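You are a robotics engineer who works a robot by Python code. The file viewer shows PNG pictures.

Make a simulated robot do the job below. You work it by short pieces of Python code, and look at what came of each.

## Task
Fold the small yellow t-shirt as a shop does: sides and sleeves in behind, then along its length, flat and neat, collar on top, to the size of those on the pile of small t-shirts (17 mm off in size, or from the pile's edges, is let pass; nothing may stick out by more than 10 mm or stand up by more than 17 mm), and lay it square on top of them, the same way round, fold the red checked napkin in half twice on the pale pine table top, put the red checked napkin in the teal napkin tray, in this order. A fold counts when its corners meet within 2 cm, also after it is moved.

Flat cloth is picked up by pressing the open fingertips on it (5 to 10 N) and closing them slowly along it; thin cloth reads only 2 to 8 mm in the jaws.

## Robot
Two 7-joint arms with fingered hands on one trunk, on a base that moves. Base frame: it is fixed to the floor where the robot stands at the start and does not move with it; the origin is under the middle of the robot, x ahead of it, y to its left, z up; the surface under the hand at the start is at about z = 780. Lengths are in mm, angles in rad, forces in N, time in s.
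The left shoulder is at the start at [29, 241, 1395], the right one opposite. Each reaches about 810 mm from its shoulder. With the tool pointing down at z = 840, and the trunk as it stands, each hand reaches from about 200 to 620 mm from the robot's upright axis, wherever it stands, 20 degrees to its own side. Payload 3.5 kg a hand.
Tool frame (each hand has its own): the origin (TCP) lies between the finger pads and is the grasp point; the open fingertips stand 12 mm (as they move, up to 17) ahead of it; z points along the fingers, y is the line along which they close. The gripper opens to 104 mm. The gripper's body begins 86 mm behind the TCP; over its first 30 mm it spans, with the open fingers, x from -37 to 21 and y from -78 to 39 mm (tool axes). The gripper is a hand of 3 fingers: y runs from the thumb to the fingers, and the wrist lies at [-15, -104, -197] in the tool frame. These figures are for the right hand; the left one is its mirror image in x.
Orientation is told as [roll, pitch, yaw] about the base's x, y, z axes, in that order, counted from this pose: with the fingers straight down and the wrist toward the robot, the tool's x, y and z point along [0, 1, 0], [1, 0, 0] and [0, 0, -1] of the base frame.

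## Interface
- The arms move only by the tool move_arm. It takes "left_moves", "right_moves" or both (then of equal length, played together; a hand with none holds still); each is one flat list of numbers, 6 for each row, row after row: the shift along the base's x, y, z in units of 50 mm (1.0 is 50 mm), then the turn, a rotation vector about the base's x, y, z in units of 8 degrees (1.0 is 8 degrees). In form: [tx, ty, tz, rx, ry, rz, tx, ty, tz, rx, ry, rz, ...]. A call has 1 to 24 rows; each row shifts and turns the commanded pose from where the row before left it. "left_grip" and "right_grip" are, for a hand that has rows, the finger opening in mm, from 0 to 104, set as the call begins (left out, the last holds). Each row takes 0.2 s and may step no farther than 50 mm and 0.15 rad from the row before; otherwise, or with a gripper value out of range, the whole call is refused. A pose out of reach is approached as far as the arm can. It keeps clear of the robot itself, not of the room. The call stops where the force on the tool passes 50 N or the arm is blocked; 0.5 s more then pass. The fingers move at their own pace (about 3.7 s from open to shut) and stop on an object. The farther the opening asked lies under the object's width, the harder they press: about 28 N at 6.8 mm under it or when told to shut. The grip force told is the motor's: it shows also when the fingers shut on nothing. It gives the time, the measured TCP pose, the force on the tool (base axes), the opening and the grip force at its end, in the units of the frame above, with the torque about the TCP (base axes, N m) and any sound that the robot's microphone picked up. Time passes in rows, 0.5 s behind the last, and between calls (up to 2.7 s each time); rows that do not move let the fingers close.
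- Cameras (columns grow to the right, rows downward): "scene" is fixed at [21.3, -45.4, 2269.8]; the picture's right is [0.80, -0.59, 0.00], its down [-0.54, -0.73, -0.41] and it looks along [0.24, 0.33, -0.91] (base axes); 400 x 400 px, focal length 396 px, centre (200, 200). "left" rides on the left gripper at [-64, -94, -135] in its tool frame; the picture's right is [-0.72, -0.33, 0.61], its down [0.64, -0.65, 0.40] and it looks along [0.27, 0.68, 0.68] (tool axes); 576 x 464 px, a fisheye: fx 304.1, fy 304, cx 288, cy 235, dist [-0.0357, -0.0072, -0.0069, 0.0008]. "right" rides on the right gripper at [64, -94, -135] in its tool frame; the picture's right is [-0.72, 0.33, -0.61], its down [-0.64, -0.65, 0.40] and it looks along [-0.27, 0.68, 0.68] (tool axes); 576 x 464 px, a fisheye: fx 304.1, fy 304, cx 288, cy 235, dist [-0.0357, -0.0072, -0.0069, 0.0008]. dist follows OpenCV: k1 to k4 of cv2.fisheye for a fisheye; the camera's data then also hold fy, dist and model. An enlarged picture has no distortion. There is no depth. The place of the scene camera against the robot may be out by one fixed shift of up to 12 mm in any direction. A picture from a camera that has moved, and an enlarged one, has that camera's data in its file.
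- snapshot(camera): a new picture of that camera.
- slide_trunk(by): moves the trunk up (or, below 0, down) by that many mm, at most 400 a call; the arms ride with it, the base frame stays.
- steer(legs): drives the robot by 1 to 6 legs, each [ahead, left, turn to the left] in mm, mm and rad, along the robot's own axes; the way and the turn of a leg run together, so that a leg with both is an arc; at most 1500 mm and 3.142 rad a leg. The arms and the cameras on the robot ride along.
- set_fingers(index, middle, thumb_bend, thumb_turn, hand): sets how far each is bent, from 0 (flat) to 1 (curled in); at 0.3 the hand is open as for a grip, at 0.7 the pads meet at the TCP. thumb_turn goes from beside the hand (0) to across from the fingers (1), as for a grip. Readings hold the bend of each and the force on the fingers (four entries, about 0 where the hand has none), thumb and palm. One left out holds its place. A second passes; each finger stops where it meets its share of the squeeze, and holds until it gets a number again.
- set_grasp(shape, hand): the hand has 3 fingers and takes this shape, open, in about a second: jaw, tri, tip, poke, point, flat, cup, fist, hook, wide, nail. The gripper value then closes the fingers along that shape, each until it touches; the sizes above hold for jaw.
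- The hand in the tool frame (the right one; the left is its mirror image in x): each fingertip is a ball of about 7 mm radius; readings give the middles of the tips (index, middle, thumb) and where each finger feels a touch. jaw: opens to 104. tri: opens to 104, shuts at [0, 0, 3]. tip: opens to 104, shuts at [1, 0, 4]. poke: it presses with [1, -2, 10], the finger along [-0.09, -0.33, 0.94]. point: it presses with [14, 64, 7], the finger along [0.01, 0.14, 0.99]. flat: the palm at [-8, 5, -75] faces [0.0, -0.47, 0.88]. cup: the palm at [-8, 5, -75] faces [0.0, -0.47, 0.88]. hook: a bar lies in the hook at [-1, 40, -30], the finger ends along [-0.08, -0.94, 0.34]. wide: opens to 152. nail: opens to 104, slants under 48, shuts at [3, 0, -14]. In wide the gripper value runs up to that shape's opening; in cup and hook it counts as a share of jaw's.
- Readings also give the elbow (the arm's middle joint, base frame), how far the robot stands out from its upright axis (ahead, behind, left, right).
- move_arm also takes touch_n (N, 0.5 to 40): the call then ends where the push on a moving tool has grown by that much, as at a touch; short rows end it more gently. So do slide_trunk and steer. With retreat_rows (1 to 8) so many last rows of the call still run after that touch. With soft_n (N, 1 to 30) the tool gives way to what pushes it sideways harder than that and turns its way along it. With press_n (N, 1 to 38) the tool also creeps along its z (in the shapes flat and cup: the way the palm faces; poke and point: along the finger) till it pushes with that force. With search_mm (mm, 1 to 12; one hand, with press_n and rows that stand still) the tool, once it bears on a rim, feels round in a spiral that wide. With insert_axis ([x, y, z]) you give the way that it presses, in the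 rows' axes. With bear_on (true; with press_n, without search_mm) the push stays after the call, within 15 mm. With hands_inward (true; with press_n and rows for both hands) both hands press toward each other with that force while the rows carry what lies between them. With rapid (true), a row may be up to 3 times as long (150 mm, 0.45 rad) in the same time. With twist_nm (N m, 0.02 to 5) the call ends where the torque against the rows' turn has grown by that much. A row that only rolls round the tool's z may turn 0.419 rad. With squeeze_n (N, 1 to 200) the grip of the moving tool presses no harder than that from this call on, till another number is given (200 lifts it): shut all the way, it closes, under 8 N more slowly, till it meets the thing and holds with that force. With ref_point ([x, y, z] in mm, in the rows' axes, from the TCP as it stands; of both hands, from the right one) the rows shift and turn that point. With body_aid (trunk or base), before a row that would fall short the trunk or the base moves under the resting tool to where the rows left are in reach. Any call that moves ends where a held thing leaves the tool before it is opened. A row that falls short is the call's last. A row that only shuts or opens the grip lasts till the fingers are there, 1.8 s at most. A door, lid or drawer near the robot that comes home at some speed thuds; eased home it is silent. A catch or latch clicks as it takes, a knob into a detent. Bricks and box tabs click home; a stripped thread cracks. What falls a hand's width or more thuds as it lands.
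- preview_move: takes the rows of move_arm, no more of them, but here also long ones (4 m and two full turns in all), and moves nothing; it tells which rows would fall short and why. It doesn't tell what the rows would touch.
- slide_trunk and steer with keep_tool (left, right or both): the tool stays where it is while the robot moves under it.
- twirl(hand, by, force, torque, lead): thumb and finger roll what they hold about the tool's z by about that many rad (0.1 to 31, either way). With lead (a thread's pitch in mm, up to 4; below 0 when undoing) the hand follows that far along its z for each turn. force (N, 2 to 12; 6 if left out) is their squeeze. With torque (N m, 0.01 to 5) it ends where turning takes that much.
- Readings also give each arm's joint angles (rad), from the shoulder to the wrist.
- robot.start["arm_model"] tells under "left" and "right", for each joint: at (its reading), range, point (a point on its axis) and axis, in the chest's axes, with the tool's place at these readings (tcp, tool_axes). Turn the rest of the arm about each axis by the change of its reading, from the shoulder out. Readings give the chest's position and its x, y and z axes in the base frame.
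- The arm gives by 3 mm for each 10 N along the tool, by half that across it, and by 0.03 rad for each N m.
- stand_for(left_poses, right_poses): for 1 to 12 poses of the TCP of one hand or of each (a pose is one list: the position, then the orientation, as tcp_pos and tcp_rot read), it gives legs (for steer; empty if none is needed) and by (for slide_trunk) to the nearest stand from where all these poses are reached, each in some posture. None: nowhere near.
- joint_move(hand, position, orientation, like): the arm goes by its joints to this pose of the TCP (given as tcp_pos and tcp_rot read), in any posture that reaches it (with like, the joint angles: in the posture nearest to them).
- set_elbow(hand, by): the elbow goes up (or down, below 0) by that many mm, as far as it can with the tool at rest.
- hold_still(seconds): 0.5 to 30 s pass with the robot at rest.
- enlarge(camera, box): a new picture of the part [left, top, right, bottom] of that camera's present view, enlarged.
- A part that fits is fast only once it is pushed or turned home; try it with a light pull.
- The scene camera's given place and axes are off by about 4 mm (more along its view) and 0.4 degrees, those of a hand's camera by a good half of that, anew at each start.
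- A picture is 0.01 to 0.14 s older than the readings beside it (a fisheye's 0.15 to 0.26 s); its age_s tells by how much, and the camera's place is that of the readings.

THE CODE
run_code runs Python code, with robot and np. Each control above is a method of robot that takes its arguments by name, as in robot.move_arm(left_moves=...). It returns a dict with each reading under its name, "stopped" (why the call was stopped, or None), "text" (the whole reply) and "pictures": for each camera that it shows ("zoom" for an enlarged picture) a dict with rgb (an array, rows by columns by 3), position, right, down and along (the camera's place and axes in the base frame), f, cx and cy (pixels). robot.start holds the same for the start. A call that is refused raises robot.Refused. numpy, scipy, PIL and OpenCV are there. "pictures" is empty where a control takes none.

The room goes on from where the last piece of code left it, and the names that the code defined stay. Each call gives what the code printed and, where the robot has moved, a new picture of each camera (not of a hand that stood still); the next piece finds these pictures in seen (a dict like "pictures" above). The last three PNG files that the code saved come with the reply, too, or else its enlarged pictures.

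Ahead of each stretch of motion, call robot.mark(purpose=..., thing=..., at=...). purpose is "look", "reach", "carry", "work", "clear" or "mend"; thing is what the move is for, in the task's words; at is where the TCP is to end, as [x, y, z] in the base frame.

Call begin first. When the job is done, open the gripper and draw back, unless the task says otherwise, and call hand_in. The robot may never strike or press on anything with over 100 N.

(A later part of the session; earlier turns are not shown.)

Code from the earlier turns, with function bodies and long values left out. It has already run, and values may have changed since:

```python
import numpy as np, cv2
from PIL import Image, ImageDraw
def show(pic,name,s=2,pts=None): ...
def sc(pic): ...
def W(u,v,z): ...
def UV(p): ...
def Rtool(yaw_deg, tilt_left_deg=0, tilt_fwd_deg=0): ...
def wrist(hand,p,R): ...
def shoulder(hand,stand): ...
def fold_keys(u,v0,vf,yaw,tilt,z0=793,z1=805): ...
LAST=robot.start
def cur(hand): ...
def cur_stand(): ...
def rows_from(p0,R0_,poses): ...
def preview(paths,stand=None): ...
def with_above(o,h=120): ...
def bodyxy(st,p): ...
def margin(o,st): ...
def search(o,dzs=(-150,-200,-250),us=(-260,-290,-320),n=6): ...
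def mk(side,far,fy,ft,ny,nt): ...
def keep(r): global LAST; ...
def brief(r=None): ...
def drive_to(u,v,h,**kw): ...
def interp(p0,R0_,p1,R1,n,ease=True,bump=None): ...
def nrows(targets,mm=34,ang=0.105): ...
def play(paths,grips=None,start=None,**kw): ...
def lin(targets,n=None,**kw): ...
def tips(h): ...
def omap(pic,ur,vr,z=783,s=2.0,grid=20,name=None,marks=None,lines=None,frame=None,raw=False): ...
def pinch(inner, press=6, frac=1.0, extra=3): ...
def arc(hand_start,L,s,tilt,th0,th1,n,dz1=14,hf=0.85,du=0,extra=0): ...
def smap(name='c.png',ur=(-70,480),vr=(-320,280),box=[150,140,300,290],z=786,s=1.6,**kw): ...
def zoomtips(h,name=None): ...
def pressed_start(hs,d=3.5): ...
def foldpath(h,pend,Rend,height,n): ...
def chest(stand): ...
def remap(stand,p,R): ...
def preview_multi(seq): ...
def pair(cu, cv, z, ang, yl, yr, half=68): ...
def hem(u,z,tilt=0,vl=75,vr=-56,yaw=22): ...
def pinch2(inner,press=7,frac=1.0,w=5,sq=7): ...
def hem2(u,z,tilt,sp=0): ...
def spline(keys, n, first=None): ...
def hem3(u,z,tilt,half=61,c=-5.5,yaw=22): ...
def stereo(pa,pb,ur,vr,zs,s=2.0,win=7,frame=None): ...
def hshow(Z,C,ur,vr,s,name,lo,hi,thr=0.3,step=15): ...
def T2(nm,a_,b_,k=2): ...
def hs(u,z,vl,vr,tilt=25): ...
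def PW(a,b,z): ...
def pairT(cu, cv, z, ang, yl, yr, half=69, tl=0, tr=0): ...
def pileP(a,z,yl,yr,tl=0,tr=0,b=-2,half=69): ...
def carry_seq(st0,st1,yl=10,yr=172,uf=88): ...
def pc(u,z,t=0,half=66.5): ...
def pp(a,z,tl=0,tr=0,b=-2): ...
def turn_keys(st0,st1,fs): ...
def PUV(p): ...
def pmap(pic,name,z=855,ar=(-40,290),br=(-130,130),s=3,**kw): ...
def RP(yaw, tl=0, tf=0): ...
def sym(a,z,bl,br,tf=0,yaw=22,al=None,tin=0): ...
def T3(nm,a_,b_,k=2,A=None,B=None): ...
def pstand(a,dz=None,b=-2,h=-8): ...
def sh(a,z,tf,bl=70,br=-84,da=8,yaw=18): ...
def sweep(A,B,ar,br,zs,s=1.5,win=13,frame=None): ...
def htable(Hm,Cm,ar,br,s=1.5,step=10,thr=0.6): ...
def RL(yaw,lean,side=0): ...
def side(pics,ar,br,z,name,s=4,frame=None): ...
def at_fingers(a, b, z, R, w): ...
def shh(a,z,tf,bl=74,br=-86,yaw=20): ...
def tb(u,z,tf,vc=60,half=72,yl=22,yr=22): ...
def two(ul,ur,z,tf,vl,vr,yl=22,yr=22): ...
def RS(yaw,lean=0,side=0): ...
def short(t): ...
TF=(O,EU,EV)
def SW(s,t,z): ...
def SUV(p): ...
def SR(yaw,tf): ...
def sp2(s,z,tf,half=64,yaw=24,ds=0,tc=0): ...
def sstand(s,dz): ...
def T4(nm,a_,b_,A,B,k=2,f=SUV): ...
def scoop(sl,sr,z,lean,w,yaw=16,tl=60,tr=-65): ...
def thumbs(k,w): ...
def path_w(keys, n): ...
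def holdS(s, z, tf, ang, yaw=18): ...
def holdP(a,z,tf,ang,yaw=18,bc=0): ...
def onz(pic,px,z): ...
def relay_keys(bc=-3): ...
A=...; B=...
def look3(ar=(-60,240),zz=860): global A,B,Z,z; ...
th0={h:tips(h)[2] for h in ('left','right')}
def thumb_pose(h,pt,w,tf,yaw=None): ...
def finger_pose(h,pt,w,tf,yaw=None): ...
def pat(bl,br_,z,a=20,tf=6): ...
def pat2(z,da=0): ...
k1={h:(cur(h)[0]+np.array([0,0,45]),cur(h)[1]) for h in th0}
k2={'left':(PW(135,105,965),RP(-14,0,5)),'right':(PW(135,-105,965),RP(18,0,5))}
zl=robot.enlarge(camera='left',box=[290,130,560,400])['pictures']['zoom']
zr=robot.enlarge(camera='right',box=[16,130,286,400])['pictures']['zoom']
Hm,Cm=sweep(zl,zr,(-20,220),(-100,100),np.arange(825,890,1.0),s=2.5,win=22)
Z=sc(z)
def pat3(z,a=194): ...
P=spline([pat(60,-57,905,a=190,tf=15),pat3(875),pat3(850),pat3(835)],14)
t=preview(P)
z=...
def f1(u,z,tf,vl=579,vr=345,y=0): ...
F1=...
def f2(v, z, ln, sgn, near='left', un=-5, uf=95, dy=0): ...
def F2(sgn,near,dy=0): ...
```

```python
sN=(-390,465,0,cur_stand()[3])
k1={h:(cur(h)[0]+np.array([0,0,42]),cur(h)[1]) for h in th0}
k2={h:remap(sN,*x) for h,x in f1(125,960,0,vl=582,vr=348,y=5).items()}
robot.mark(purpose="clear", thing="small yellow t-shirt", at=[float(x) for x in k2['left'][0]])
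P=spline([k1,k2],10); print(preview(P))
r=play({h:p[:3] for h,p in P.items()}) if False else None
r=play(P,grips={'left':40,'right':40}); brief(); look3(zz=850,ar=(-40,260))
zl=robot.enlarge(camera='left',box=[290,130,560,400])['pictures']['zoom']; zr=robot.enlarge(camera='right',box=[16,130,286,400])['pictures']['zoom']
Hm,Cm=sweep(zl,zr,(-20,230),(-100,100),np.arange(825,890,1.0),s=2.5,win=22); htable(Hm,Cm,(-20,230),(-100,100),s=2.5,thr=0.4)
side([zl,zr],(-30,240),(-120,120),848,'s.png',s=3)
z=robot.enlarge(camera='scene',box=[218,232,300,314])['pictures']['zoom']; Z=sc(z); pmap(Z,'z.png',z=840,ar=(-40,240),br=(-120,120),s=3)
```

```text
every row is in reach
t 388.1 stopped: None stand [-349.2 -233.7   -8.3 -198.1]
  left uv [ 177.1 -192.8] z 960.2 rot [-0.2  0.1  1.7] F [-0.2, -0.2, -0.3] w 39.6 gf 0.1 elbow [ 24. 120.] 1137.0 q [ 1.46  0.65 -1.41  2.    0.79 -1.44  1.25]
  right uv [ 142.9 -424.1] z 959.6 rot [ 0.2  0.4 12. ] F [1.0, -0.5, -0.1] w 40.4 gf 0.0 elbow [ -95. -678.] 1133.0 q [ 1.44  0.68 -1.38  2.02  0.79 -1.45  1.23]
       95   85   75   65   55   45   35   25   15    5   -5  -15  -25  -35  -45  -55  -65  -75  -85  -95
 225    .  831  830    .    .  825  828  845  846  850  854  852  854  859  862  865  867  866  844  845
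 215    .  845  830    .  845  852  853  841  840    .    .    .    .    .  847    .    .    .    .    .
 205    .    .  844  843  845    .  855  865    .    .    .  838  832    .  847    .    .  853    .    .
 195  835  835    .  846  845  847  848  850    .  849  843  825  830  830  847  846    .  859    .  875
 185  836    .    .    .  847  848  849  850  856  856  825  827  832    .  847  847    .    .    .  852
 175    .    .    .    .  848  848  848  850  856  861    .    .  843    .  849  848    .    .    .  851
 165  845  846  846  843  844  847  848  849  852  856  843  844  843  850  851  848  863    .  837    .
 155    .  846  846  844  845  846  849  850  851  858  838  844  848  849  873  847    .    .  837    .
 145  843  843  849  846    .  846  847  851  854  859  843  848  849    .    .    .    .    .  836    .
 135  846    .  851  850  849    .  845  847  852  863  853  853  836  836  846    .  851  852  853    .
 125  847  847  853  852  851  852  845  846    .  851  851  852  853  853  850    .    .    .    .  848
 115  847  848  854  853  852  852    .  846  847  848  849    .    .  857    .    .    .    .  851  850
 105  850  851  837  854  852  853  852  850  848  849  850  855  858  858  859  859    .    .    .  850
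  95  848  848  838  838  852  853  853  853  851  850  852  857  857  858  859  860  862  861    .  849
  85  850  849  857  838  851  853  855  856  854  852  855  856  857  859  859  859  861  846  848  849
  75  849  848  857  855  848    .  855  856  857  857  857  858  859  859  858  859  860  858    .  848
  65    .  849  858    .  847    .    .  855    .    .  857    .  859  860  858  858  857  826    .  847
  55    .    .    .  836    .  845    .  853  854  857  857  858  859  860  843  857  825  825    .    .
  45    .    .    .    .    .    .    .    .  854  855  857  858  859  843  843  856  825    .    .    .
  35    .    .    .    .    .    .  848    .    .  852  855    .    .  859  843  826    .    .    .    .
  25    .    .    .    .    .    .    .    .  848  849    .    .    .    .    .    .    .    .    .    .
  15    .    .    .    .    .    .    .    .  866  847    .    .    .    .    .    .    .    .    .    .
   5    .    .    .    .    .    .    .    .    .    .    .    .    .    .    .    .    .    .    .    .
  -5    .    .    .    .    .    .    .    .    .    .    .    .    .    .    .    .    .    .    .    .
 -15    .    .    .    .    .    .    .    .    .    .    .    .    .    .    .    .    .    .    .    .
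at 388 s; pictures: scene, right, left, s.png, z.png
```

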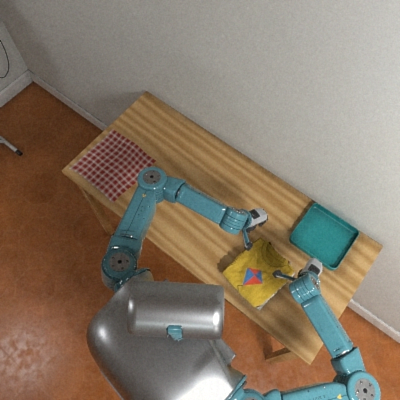

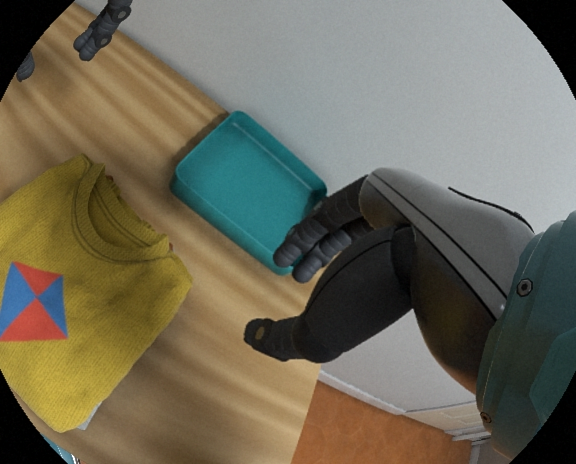

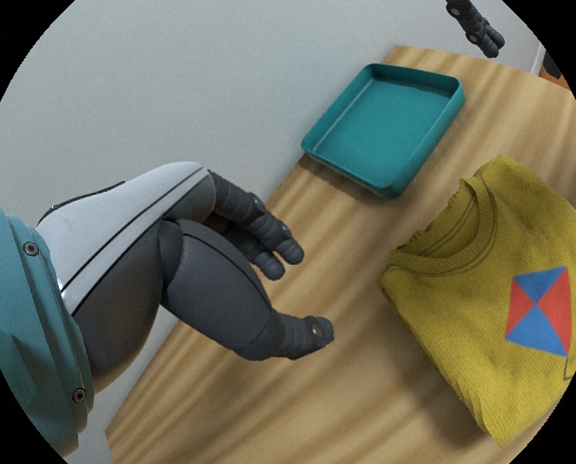

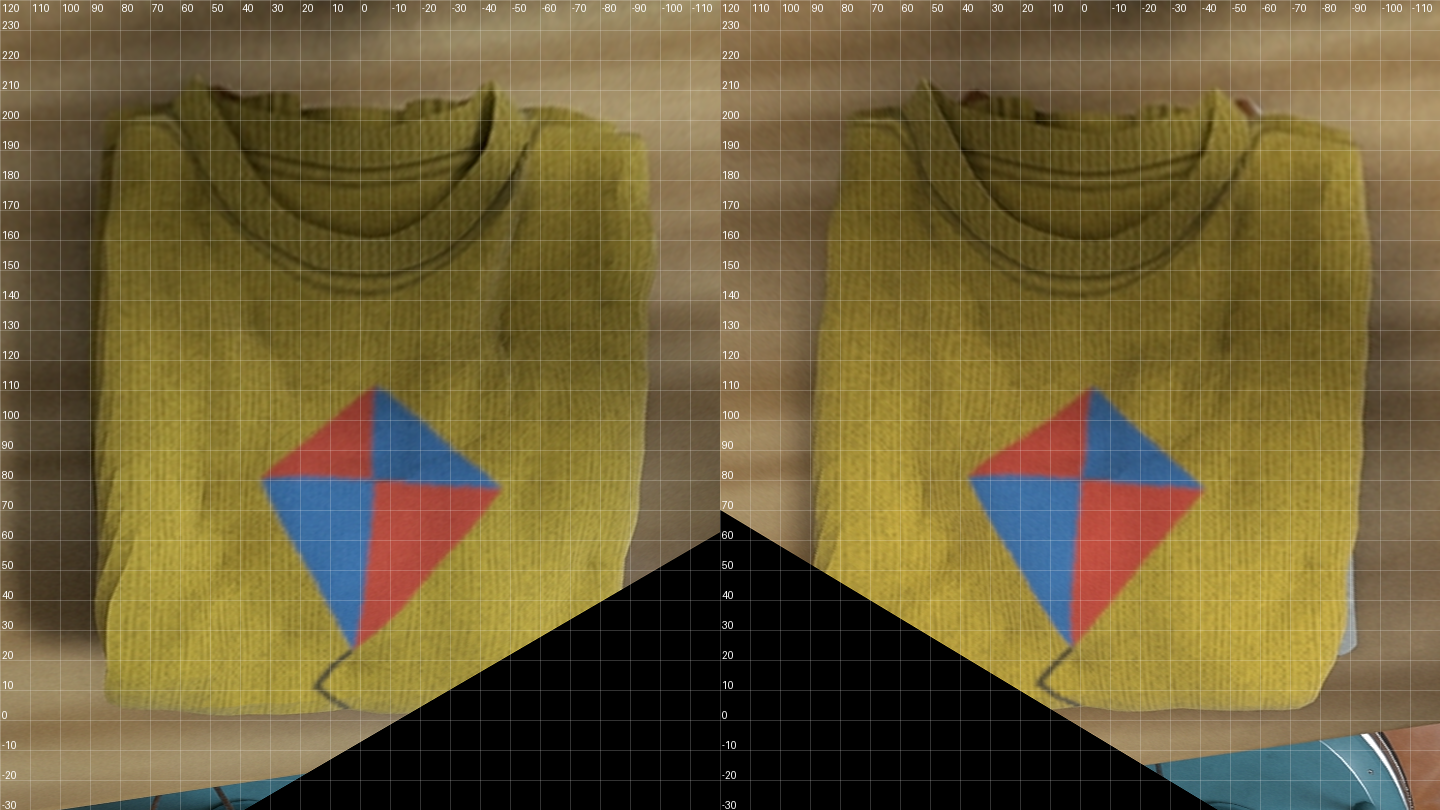

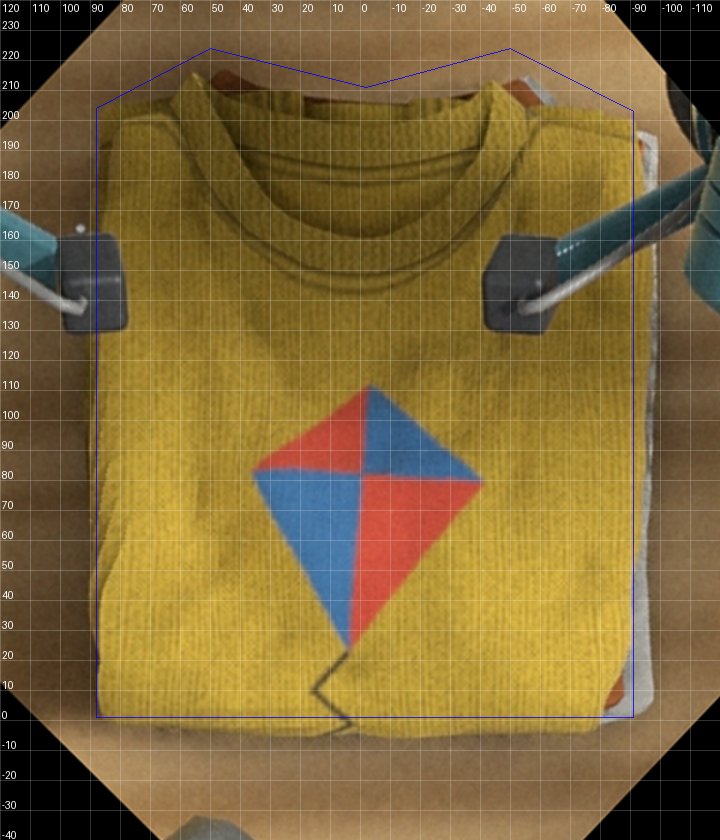

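```python
TA,TB=A,B
side([TA,TB],(260,520),(-520,-250),813,'t.png',s=2.5,frame=TF)
robot.mark(purpose="reach", thing="red checked napkin", at=[float(x) for x in W(212,579,795)])
r=drive_to(*sN[:3]); brief()
A=robot.snapshot(camera='left')['pictures']['left']; B=robot.snapshot(camera='right')['pictures']['right']
side([A,B],(-60,280),(300,630),782,'s.png',s=2.5,frame=TF)
```

```text
t 392.1 stopped: None stand [-3.861e+02  4.737e+02 -1.000e-01 -1.981e+02]
  left uv [127.4 583. ] z 960.1 rot [-0.2  0.2  9.6] F [-0.3, 0.4, 0.1] w 39.6 gf 0.0 elbow [-67. 872.] 1137.0 q [ 1.46  0.65 -1.41  2.    0.79 -1.44  1.25]
  right uv [125.  348.9] z 959.5 rot [ 0.1  0.5 19.9] F [0.4, -0.7, -0.4] w 40.4 gf 0.0 elbow [-76.  64.] 1134.0 q [ 1.44  0.68 -1.38  2.02  0.79 -1.45  1.23]
at 392 s; pictures: scene, right, left, t.png, s.png
```

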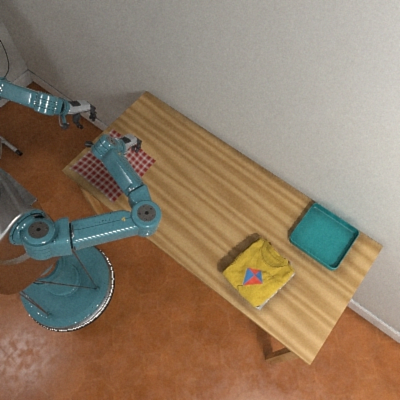

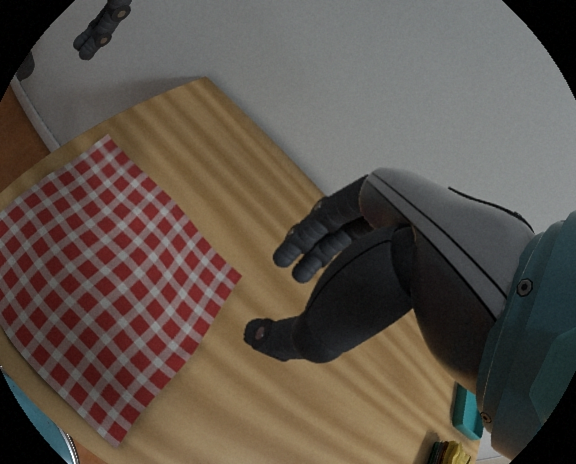

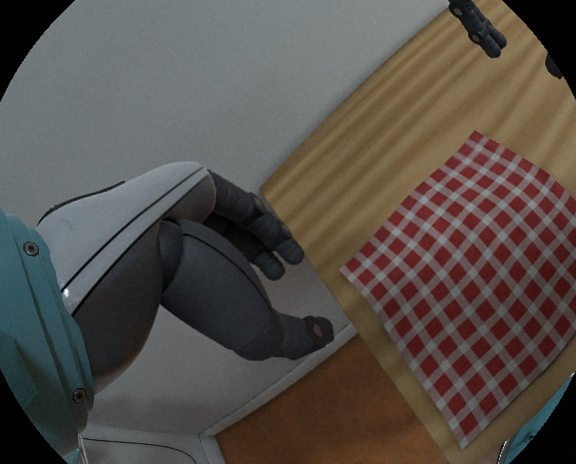

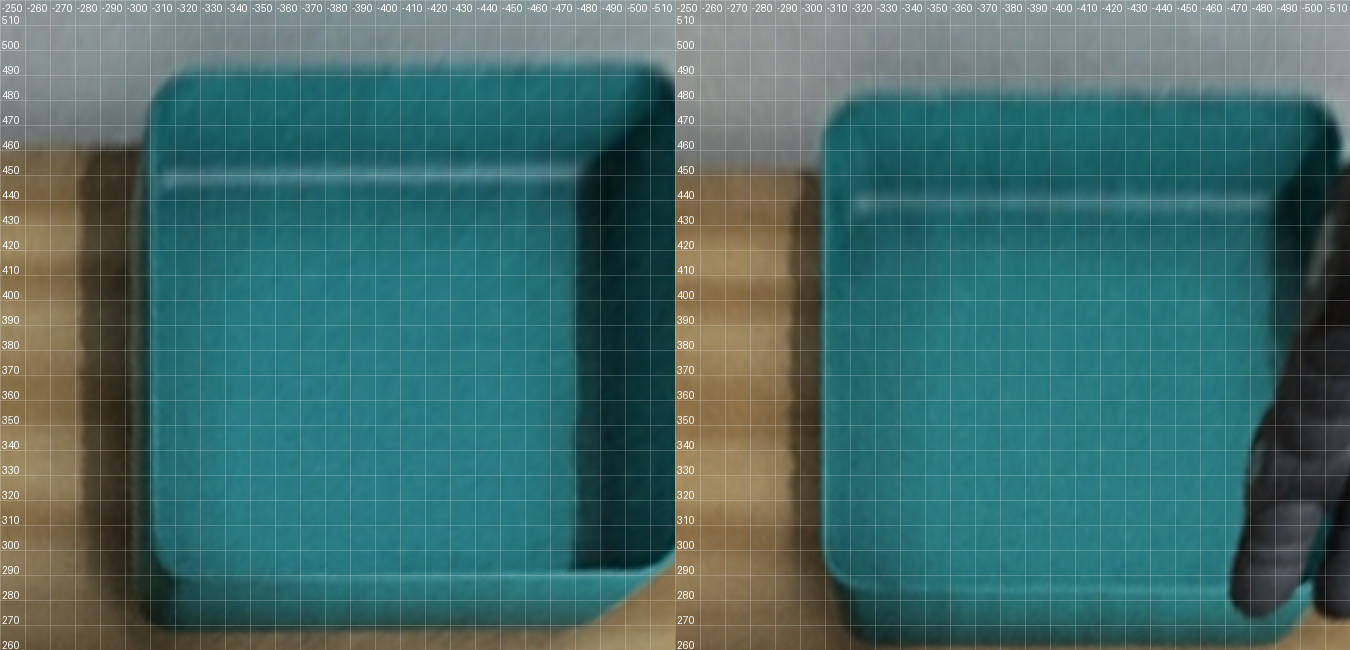

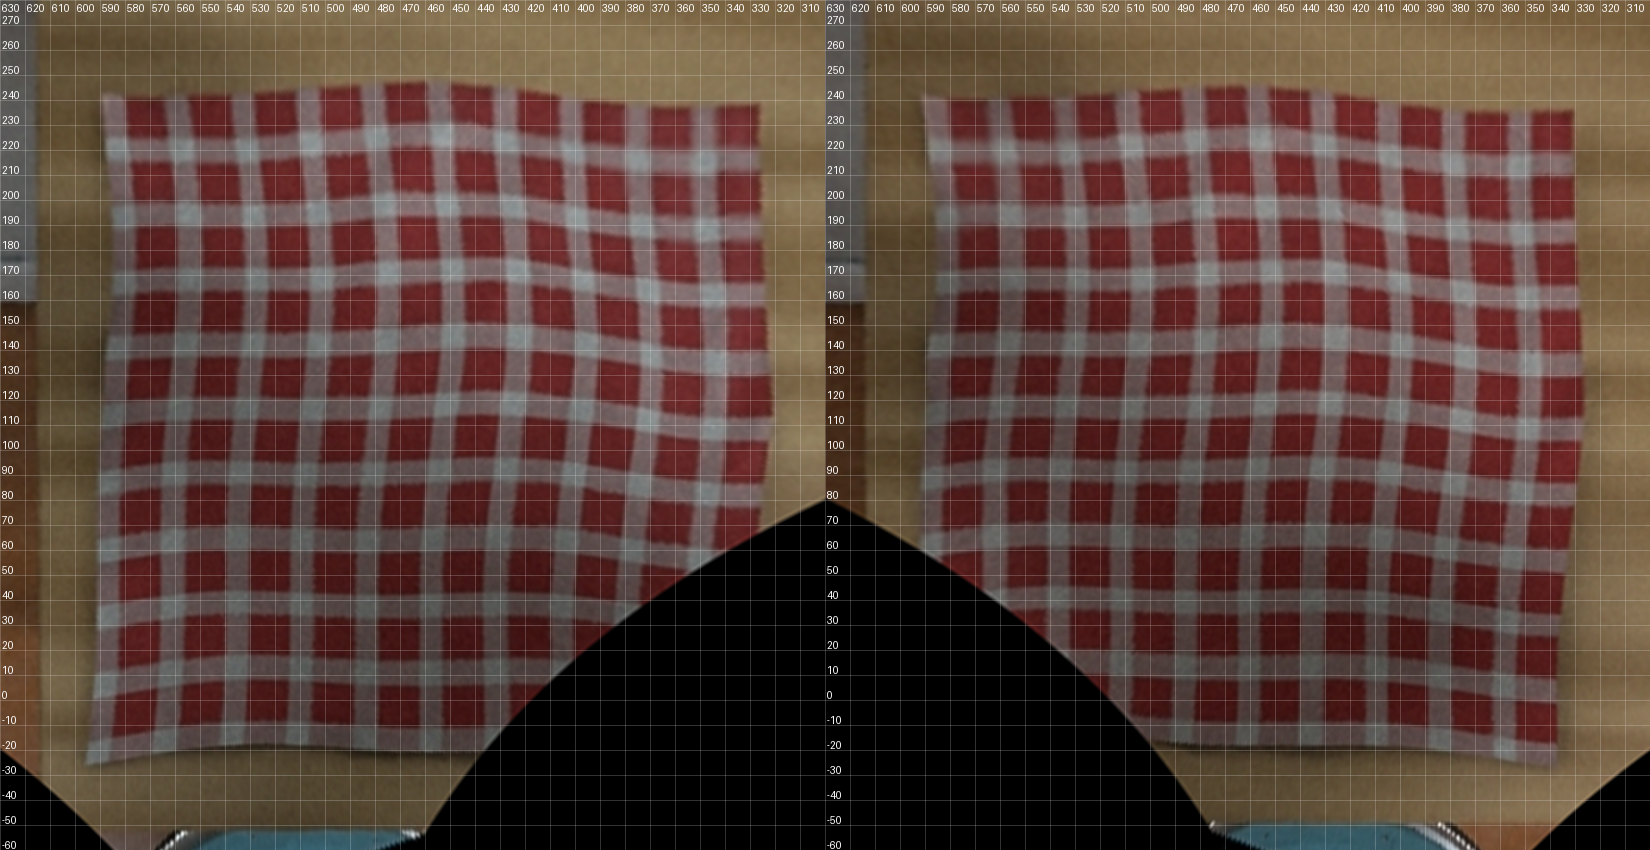

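```python
def nk(ul,ur,z,tf,vl=572,vr=349,yaw=-1): return {'left':(W(ul,vl,z),Rtool(yaw,0,tf)),'right':(W(ur,vr,z),Rtool(yaw,0,tf))}
P=spline([nk(195,190,870,0),nk(211.5,206.5,820,0),nk(211.5,206.5,798,0)],11); print(preview(P))
r=play(P,grips={'left':29,'right':29}); brief()
for h in th0: print(h,[(UV(t).round(1),round(t[2],1)) for t in tips(h)])
A=robot.snapshot(camera='left')['pictures']['left']; B=robot.snapshot(camera='right')['pictures']['right']
Ia=omap(A,(160,270),(530,620),z=782,s=5,grid=10,frame=TF,marks=[UV(t) for t in tips('left')]); Ib=omap(B,(160,270),(300,390),z=782,s=5,grid=10,frame=TF,marks=[UV(t) for t in tips('right')])
I=Image.new('RGB',(900,550)); I.paste(Ia,(0,0)); I.paste(Ib,(450,0)); I.save('s.png')
```

```text
every row is in reach
t 394.8 stopped: None stand [-3.861e+02  4.741e+02 -1.000e-01 -1.978e+02]
  left uv [211.3 572.8] z 797.6 rot [-0.2  0.1 14.1] F [-0.3, 0.0, 0.4] w 29.0 gf 0.0 elbow [-61. 803.] 1064.0 q [ 1.23  0.4  -1.51  1.36  0.56 -1.05  1.21]
  right uv [206.7 349.9] z 797.9 rot [ 0.1  0.1 14.2] F [0.5, -0.1, 0.2] w 28.8 gf 0.0 elbow [-70. 126.] 1062.0 q [ 1.21  0.45 -1.49  1.41  0.54 -1.07  1.22]
left [(array([231.9, 566.5]), np.float64(794.1)), (array([233.1, 583.5]), np.float64(794.0)), (array([188.5, 573.6]), np.float64(794.3))]
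right [(array([229.2, 355.1]), np.float64(793.6)), (array([228.1, 338.7]), np.float64(793.2)), (array([184.9, 350.8]), np.float64(794.7))]
at 395 s; pictures: scene, right, left, s.png
```

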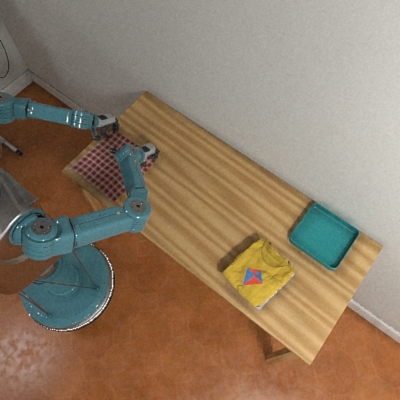

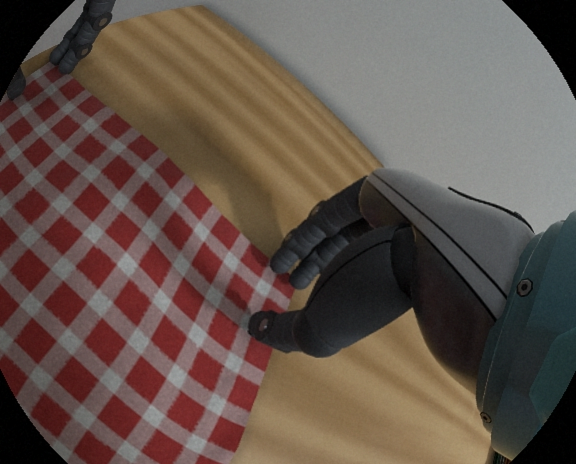

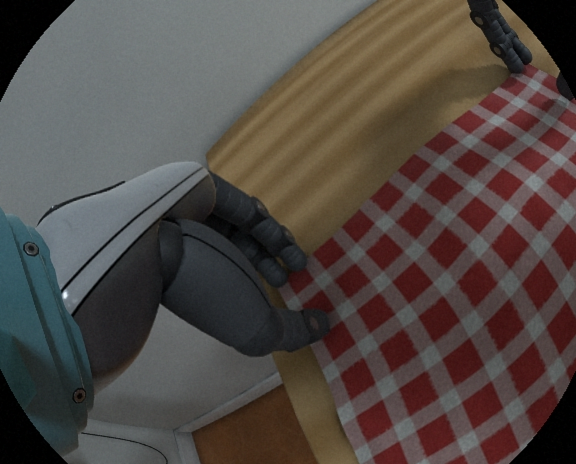

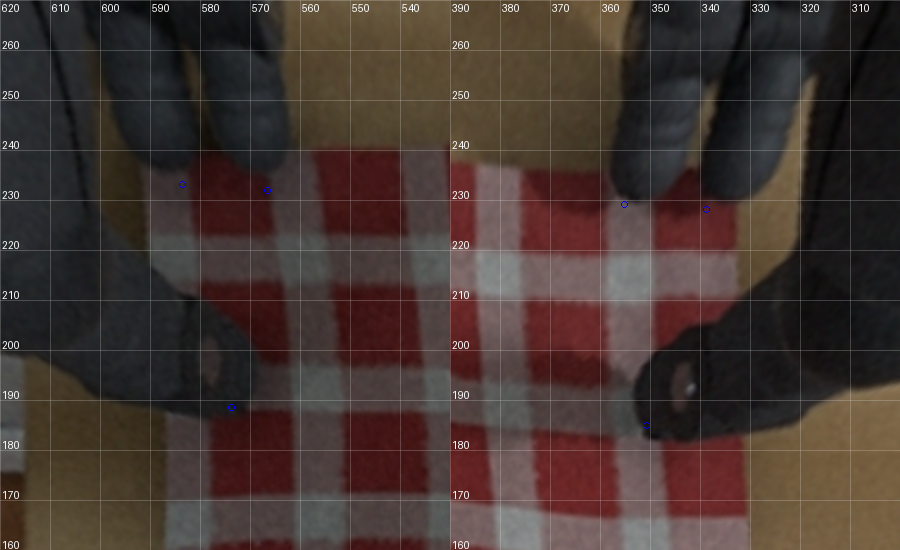

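```python
r=keep(robot.move_arm(left_moves=[0]*24,right_moves=[0]*24,press_n=6)); brief()
r=pinch2({'left':-1,'right':-1},press=6,w=4,sq=9); brief()
zl=zoomtips('left'); zr=zoomtips('right')
```

```text
t 395.9 stopped: None stand [-3.862e+02  4.741e+02 -1.000e-01 -1.976e+02]
  left uv [211.7 572.6] z 792.6 rot [-0.2 -0.2 14.1] F [0.3, 0.5, 4.4] w 29.3 gf 0.2 elbow [-61. 801.] 1061.0 q [ 1.22  0.39 -1.51  1.34  0.54 -1.04  1.21]
  right uv [207.2 350.1] z 792.5 rot [ 0.2 -0.1 14.2] F [0.8, -1.0, 7.0] w 29.2 gf 0.0 elbow [-71. 128.] 1059.0 q [ 1.2   0.44 -1.48  1.39  0.52 -1.05  1.22]
t 398.6 stopped: None stand [-3.861e+02  4.741e+02 -1.000e-01 -1.978e+02]
  left uv [199.9 572.3] z 791.9 rot [-0.3 -0.2 14.1] F [0.6, -0.6, 4.4] w 3.1 gf 8.3 elbow [-66. 809.] 1059.0 q [ 1.2   0.41 -1.51  1.41  0.52 -1.07  1.24]
  right uv [194.3 349.9] z 791.8 rot [ 0.3 -0.2 14.2] F [1.5, 0.7, 5.8] w 4.1 gf 8.7 elbow [-75. 120.] 1056.0 q [ 1.18  0.47 -1.48  1.46  0.5  -1.08  1.25]
at 399 s; pictures: scene, right, left, left_tips.png, right_tips.png
```

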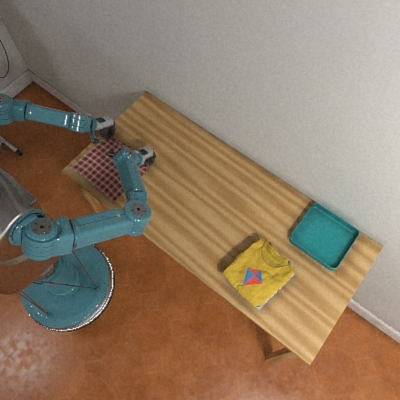

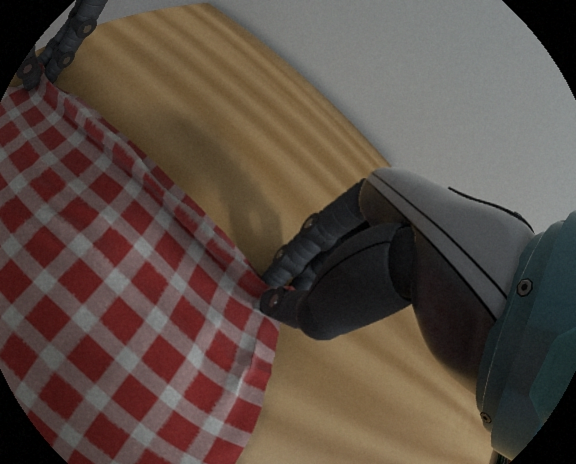

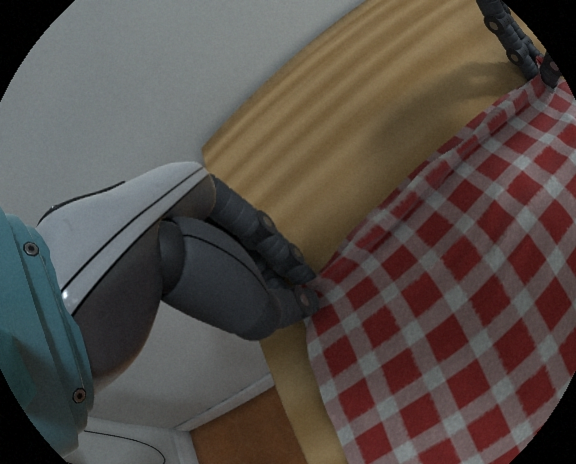

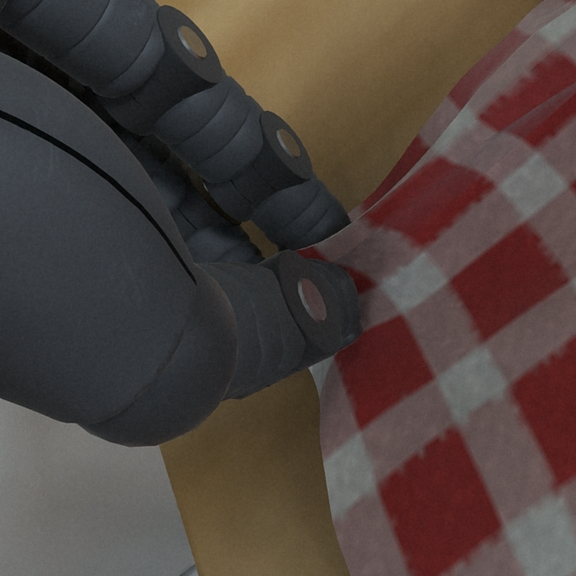

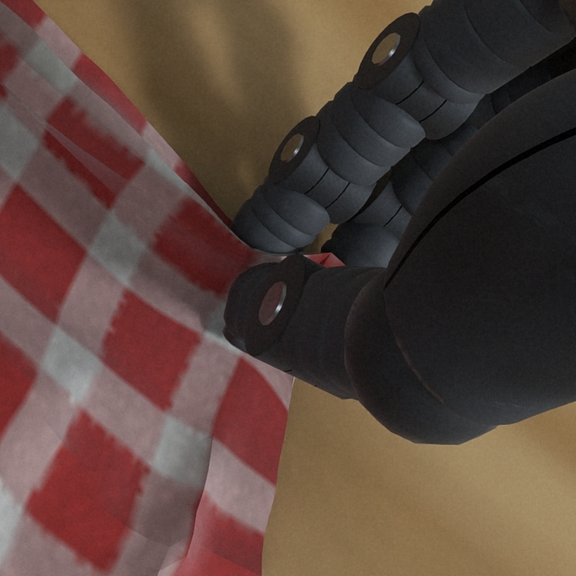

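```python
robot.mark(purpose="work", thing="red checked napkin", at=[float(x) for x in W(12,578,802)])
K=[nk(188,183,822,-4,572.5,350.5),nk(155,151,856,-10,573.5,352),nk(108,105,870,-17,575,353.5),nk(62,61,848,-25,577,355.5),nk(36,36,822,-30,578,357)]
P=spline(K,16); print(preview(P))
r=play(P); brief()
def lookN(ur=(-60,200),vr=(310,630),zz=784,s=2.5):
    global A,B
    A=robot.snapshot(camera='left')['pictures']['left']; B=robot.snapshot(camera='right')['pictures']['right']
    side([A,B],ur,vr,zz,'s.png',s=s,frame=TF)
lookN()
z=robot.enlarge(camera='scene',box=[55,115,165,225])['pictures']['zoom']; ZN=sc(z); omap(ZN,(-70,200),(290,640),z=784,s=2.5,grid=10,name='n.png')
```

```text
every row is in reach
t 402.4 stopped: None stand [-3.861e+02  4.741e+02 -1.000e-01 -1.977e+02]
  left uv [ 34.7 578.6] z 818.8 rot [  0.9 -29.8  13.7] F [-0.1, 0.0, -2.2] w 3.0 gf 8.9 elbow [-138.  866.] 1006.0 q [ 0.92  0.62 -1.81  2.15 -0.51 -1.61  1.75]
  right uv [ 35.1 357.5] z 819.6 rot [  0.3 -29.9  13.9] F [-1.0, -1.0, -0.4] w 3.2 gf 9.0 elbow [-149.   73.] 1003.0 q [ 0.89  0.65 -1.77  2.15 -0.52 -1.6   1.75]
at 403 s; pictures: scene, right, left, s.png, n.png
```

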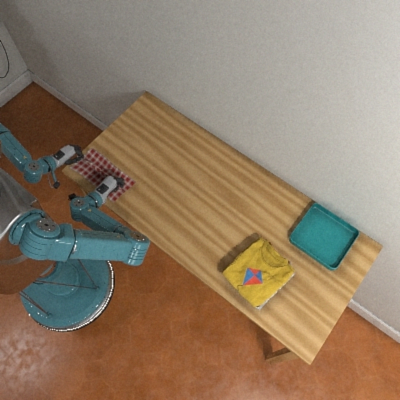

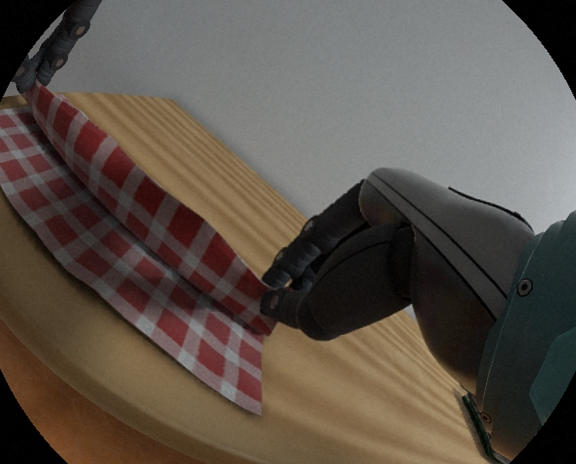

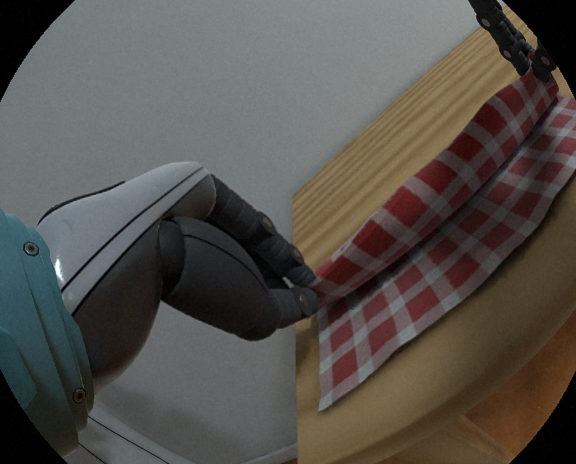

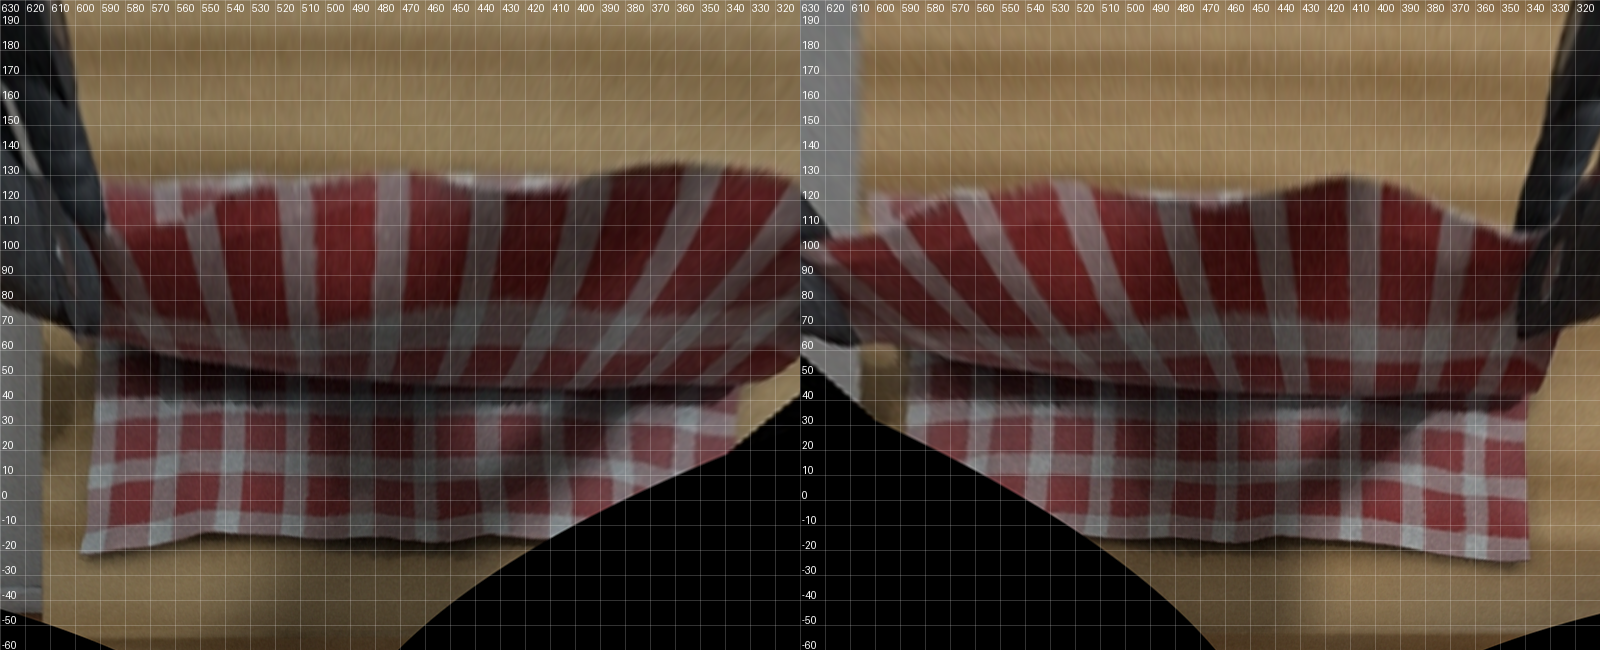

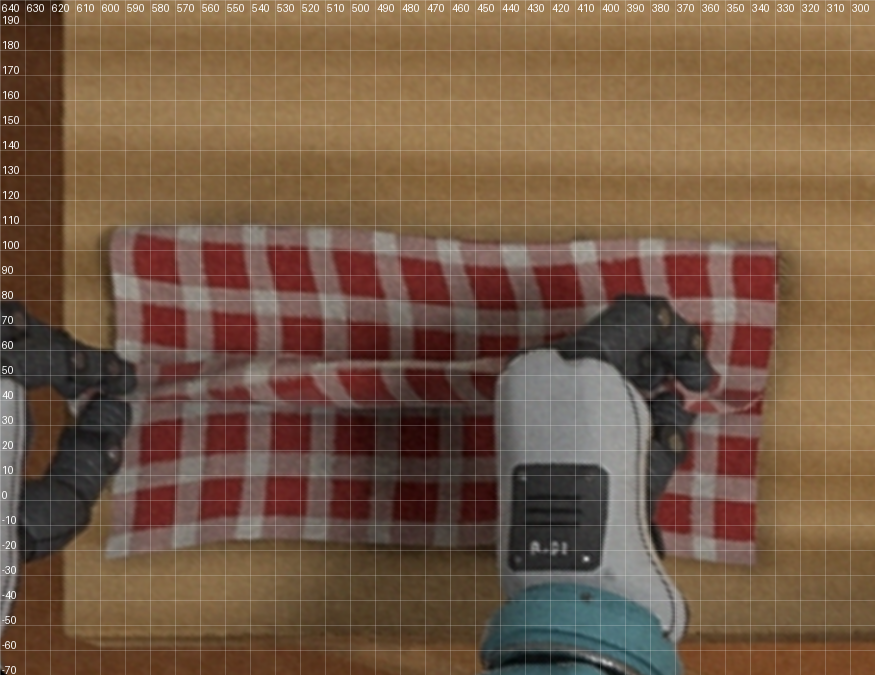

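```python
def ftip(h,u,v,z,w,R):
    # pose with the middle of the two finger tips at (u,z); v is the thumb line
    return (W(u,v,z)-R@np.array([0,w/2+7,3.5]),R)
P=spline([nk(22,21,808,-30,578,357),nk(15,13,801,-29,578,357)],5)
r=play(P)
seq=[(9,21.5,802,-25),(15,18,801.5,-20),(20,13,800,-15),(22,7,798,-10),(22,0,796,-6),(22,-8,795,-3),(22,-16,794.5,-1),(22,-24,794.5,0),(22,-32,796,0)]
P={h:[ftip(h,u+du,v,z_,w,Rtool(-1,0,L)) for w,u,z_,L in seq] for h,v,du in (('left',578,1),('right',357,-1))}
print(preview(P))
r=play(P,grips={'left':22,'right':22}); brief(); lookN()
for h in th0: print(h,[(UV(t).round(1),round(t[2],1)) for t in tips(h)])
show(A,'l.png',2); show(B,'r.png',2)
```

```text
every row is in reach
t 406.9 stopped: None stand [-3.861e+02  4.741e+02 -1.000e-01 -1.985e+02]
  left uv [-49.2 578.6] z 799.9 rot [ 0.2  0.4 14.3] F [0.4, -0.4, -0.5] w 23.6 gf 0.0 elbow [-137.  873.] 1012.0 q [ 0.93  0.65 -1.66  2.33  0.1  -1.66  1.64]
  right uv [-51.3 357.5] z 799.5 rot [ 0.1 -0.1 14.4] F [1.5, -0.8, -0.4] w 22.6 gf 0.1 elbow [-150.   64.] 1010.0 q [ 0.89  0.68 -1.64  2.34  0.07 -1.66  1.64]
left [(array([-31.5, 572.3]), np.float64(797.1)), (array([-31.1, 589.8]), np.float64(795.4)), (array([-68.3, 579.7]), np.float64(796.7))]
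right [(array([-32.7, 362.9]), np.float64(796.2)), (array([-33.9, 345.2]), np.float64(795.4)), (array([-70.2, 357.4]), np.float64(796.3))]
at 407 s; pictures: scene, right, left, s.png, l.png, r.png
```

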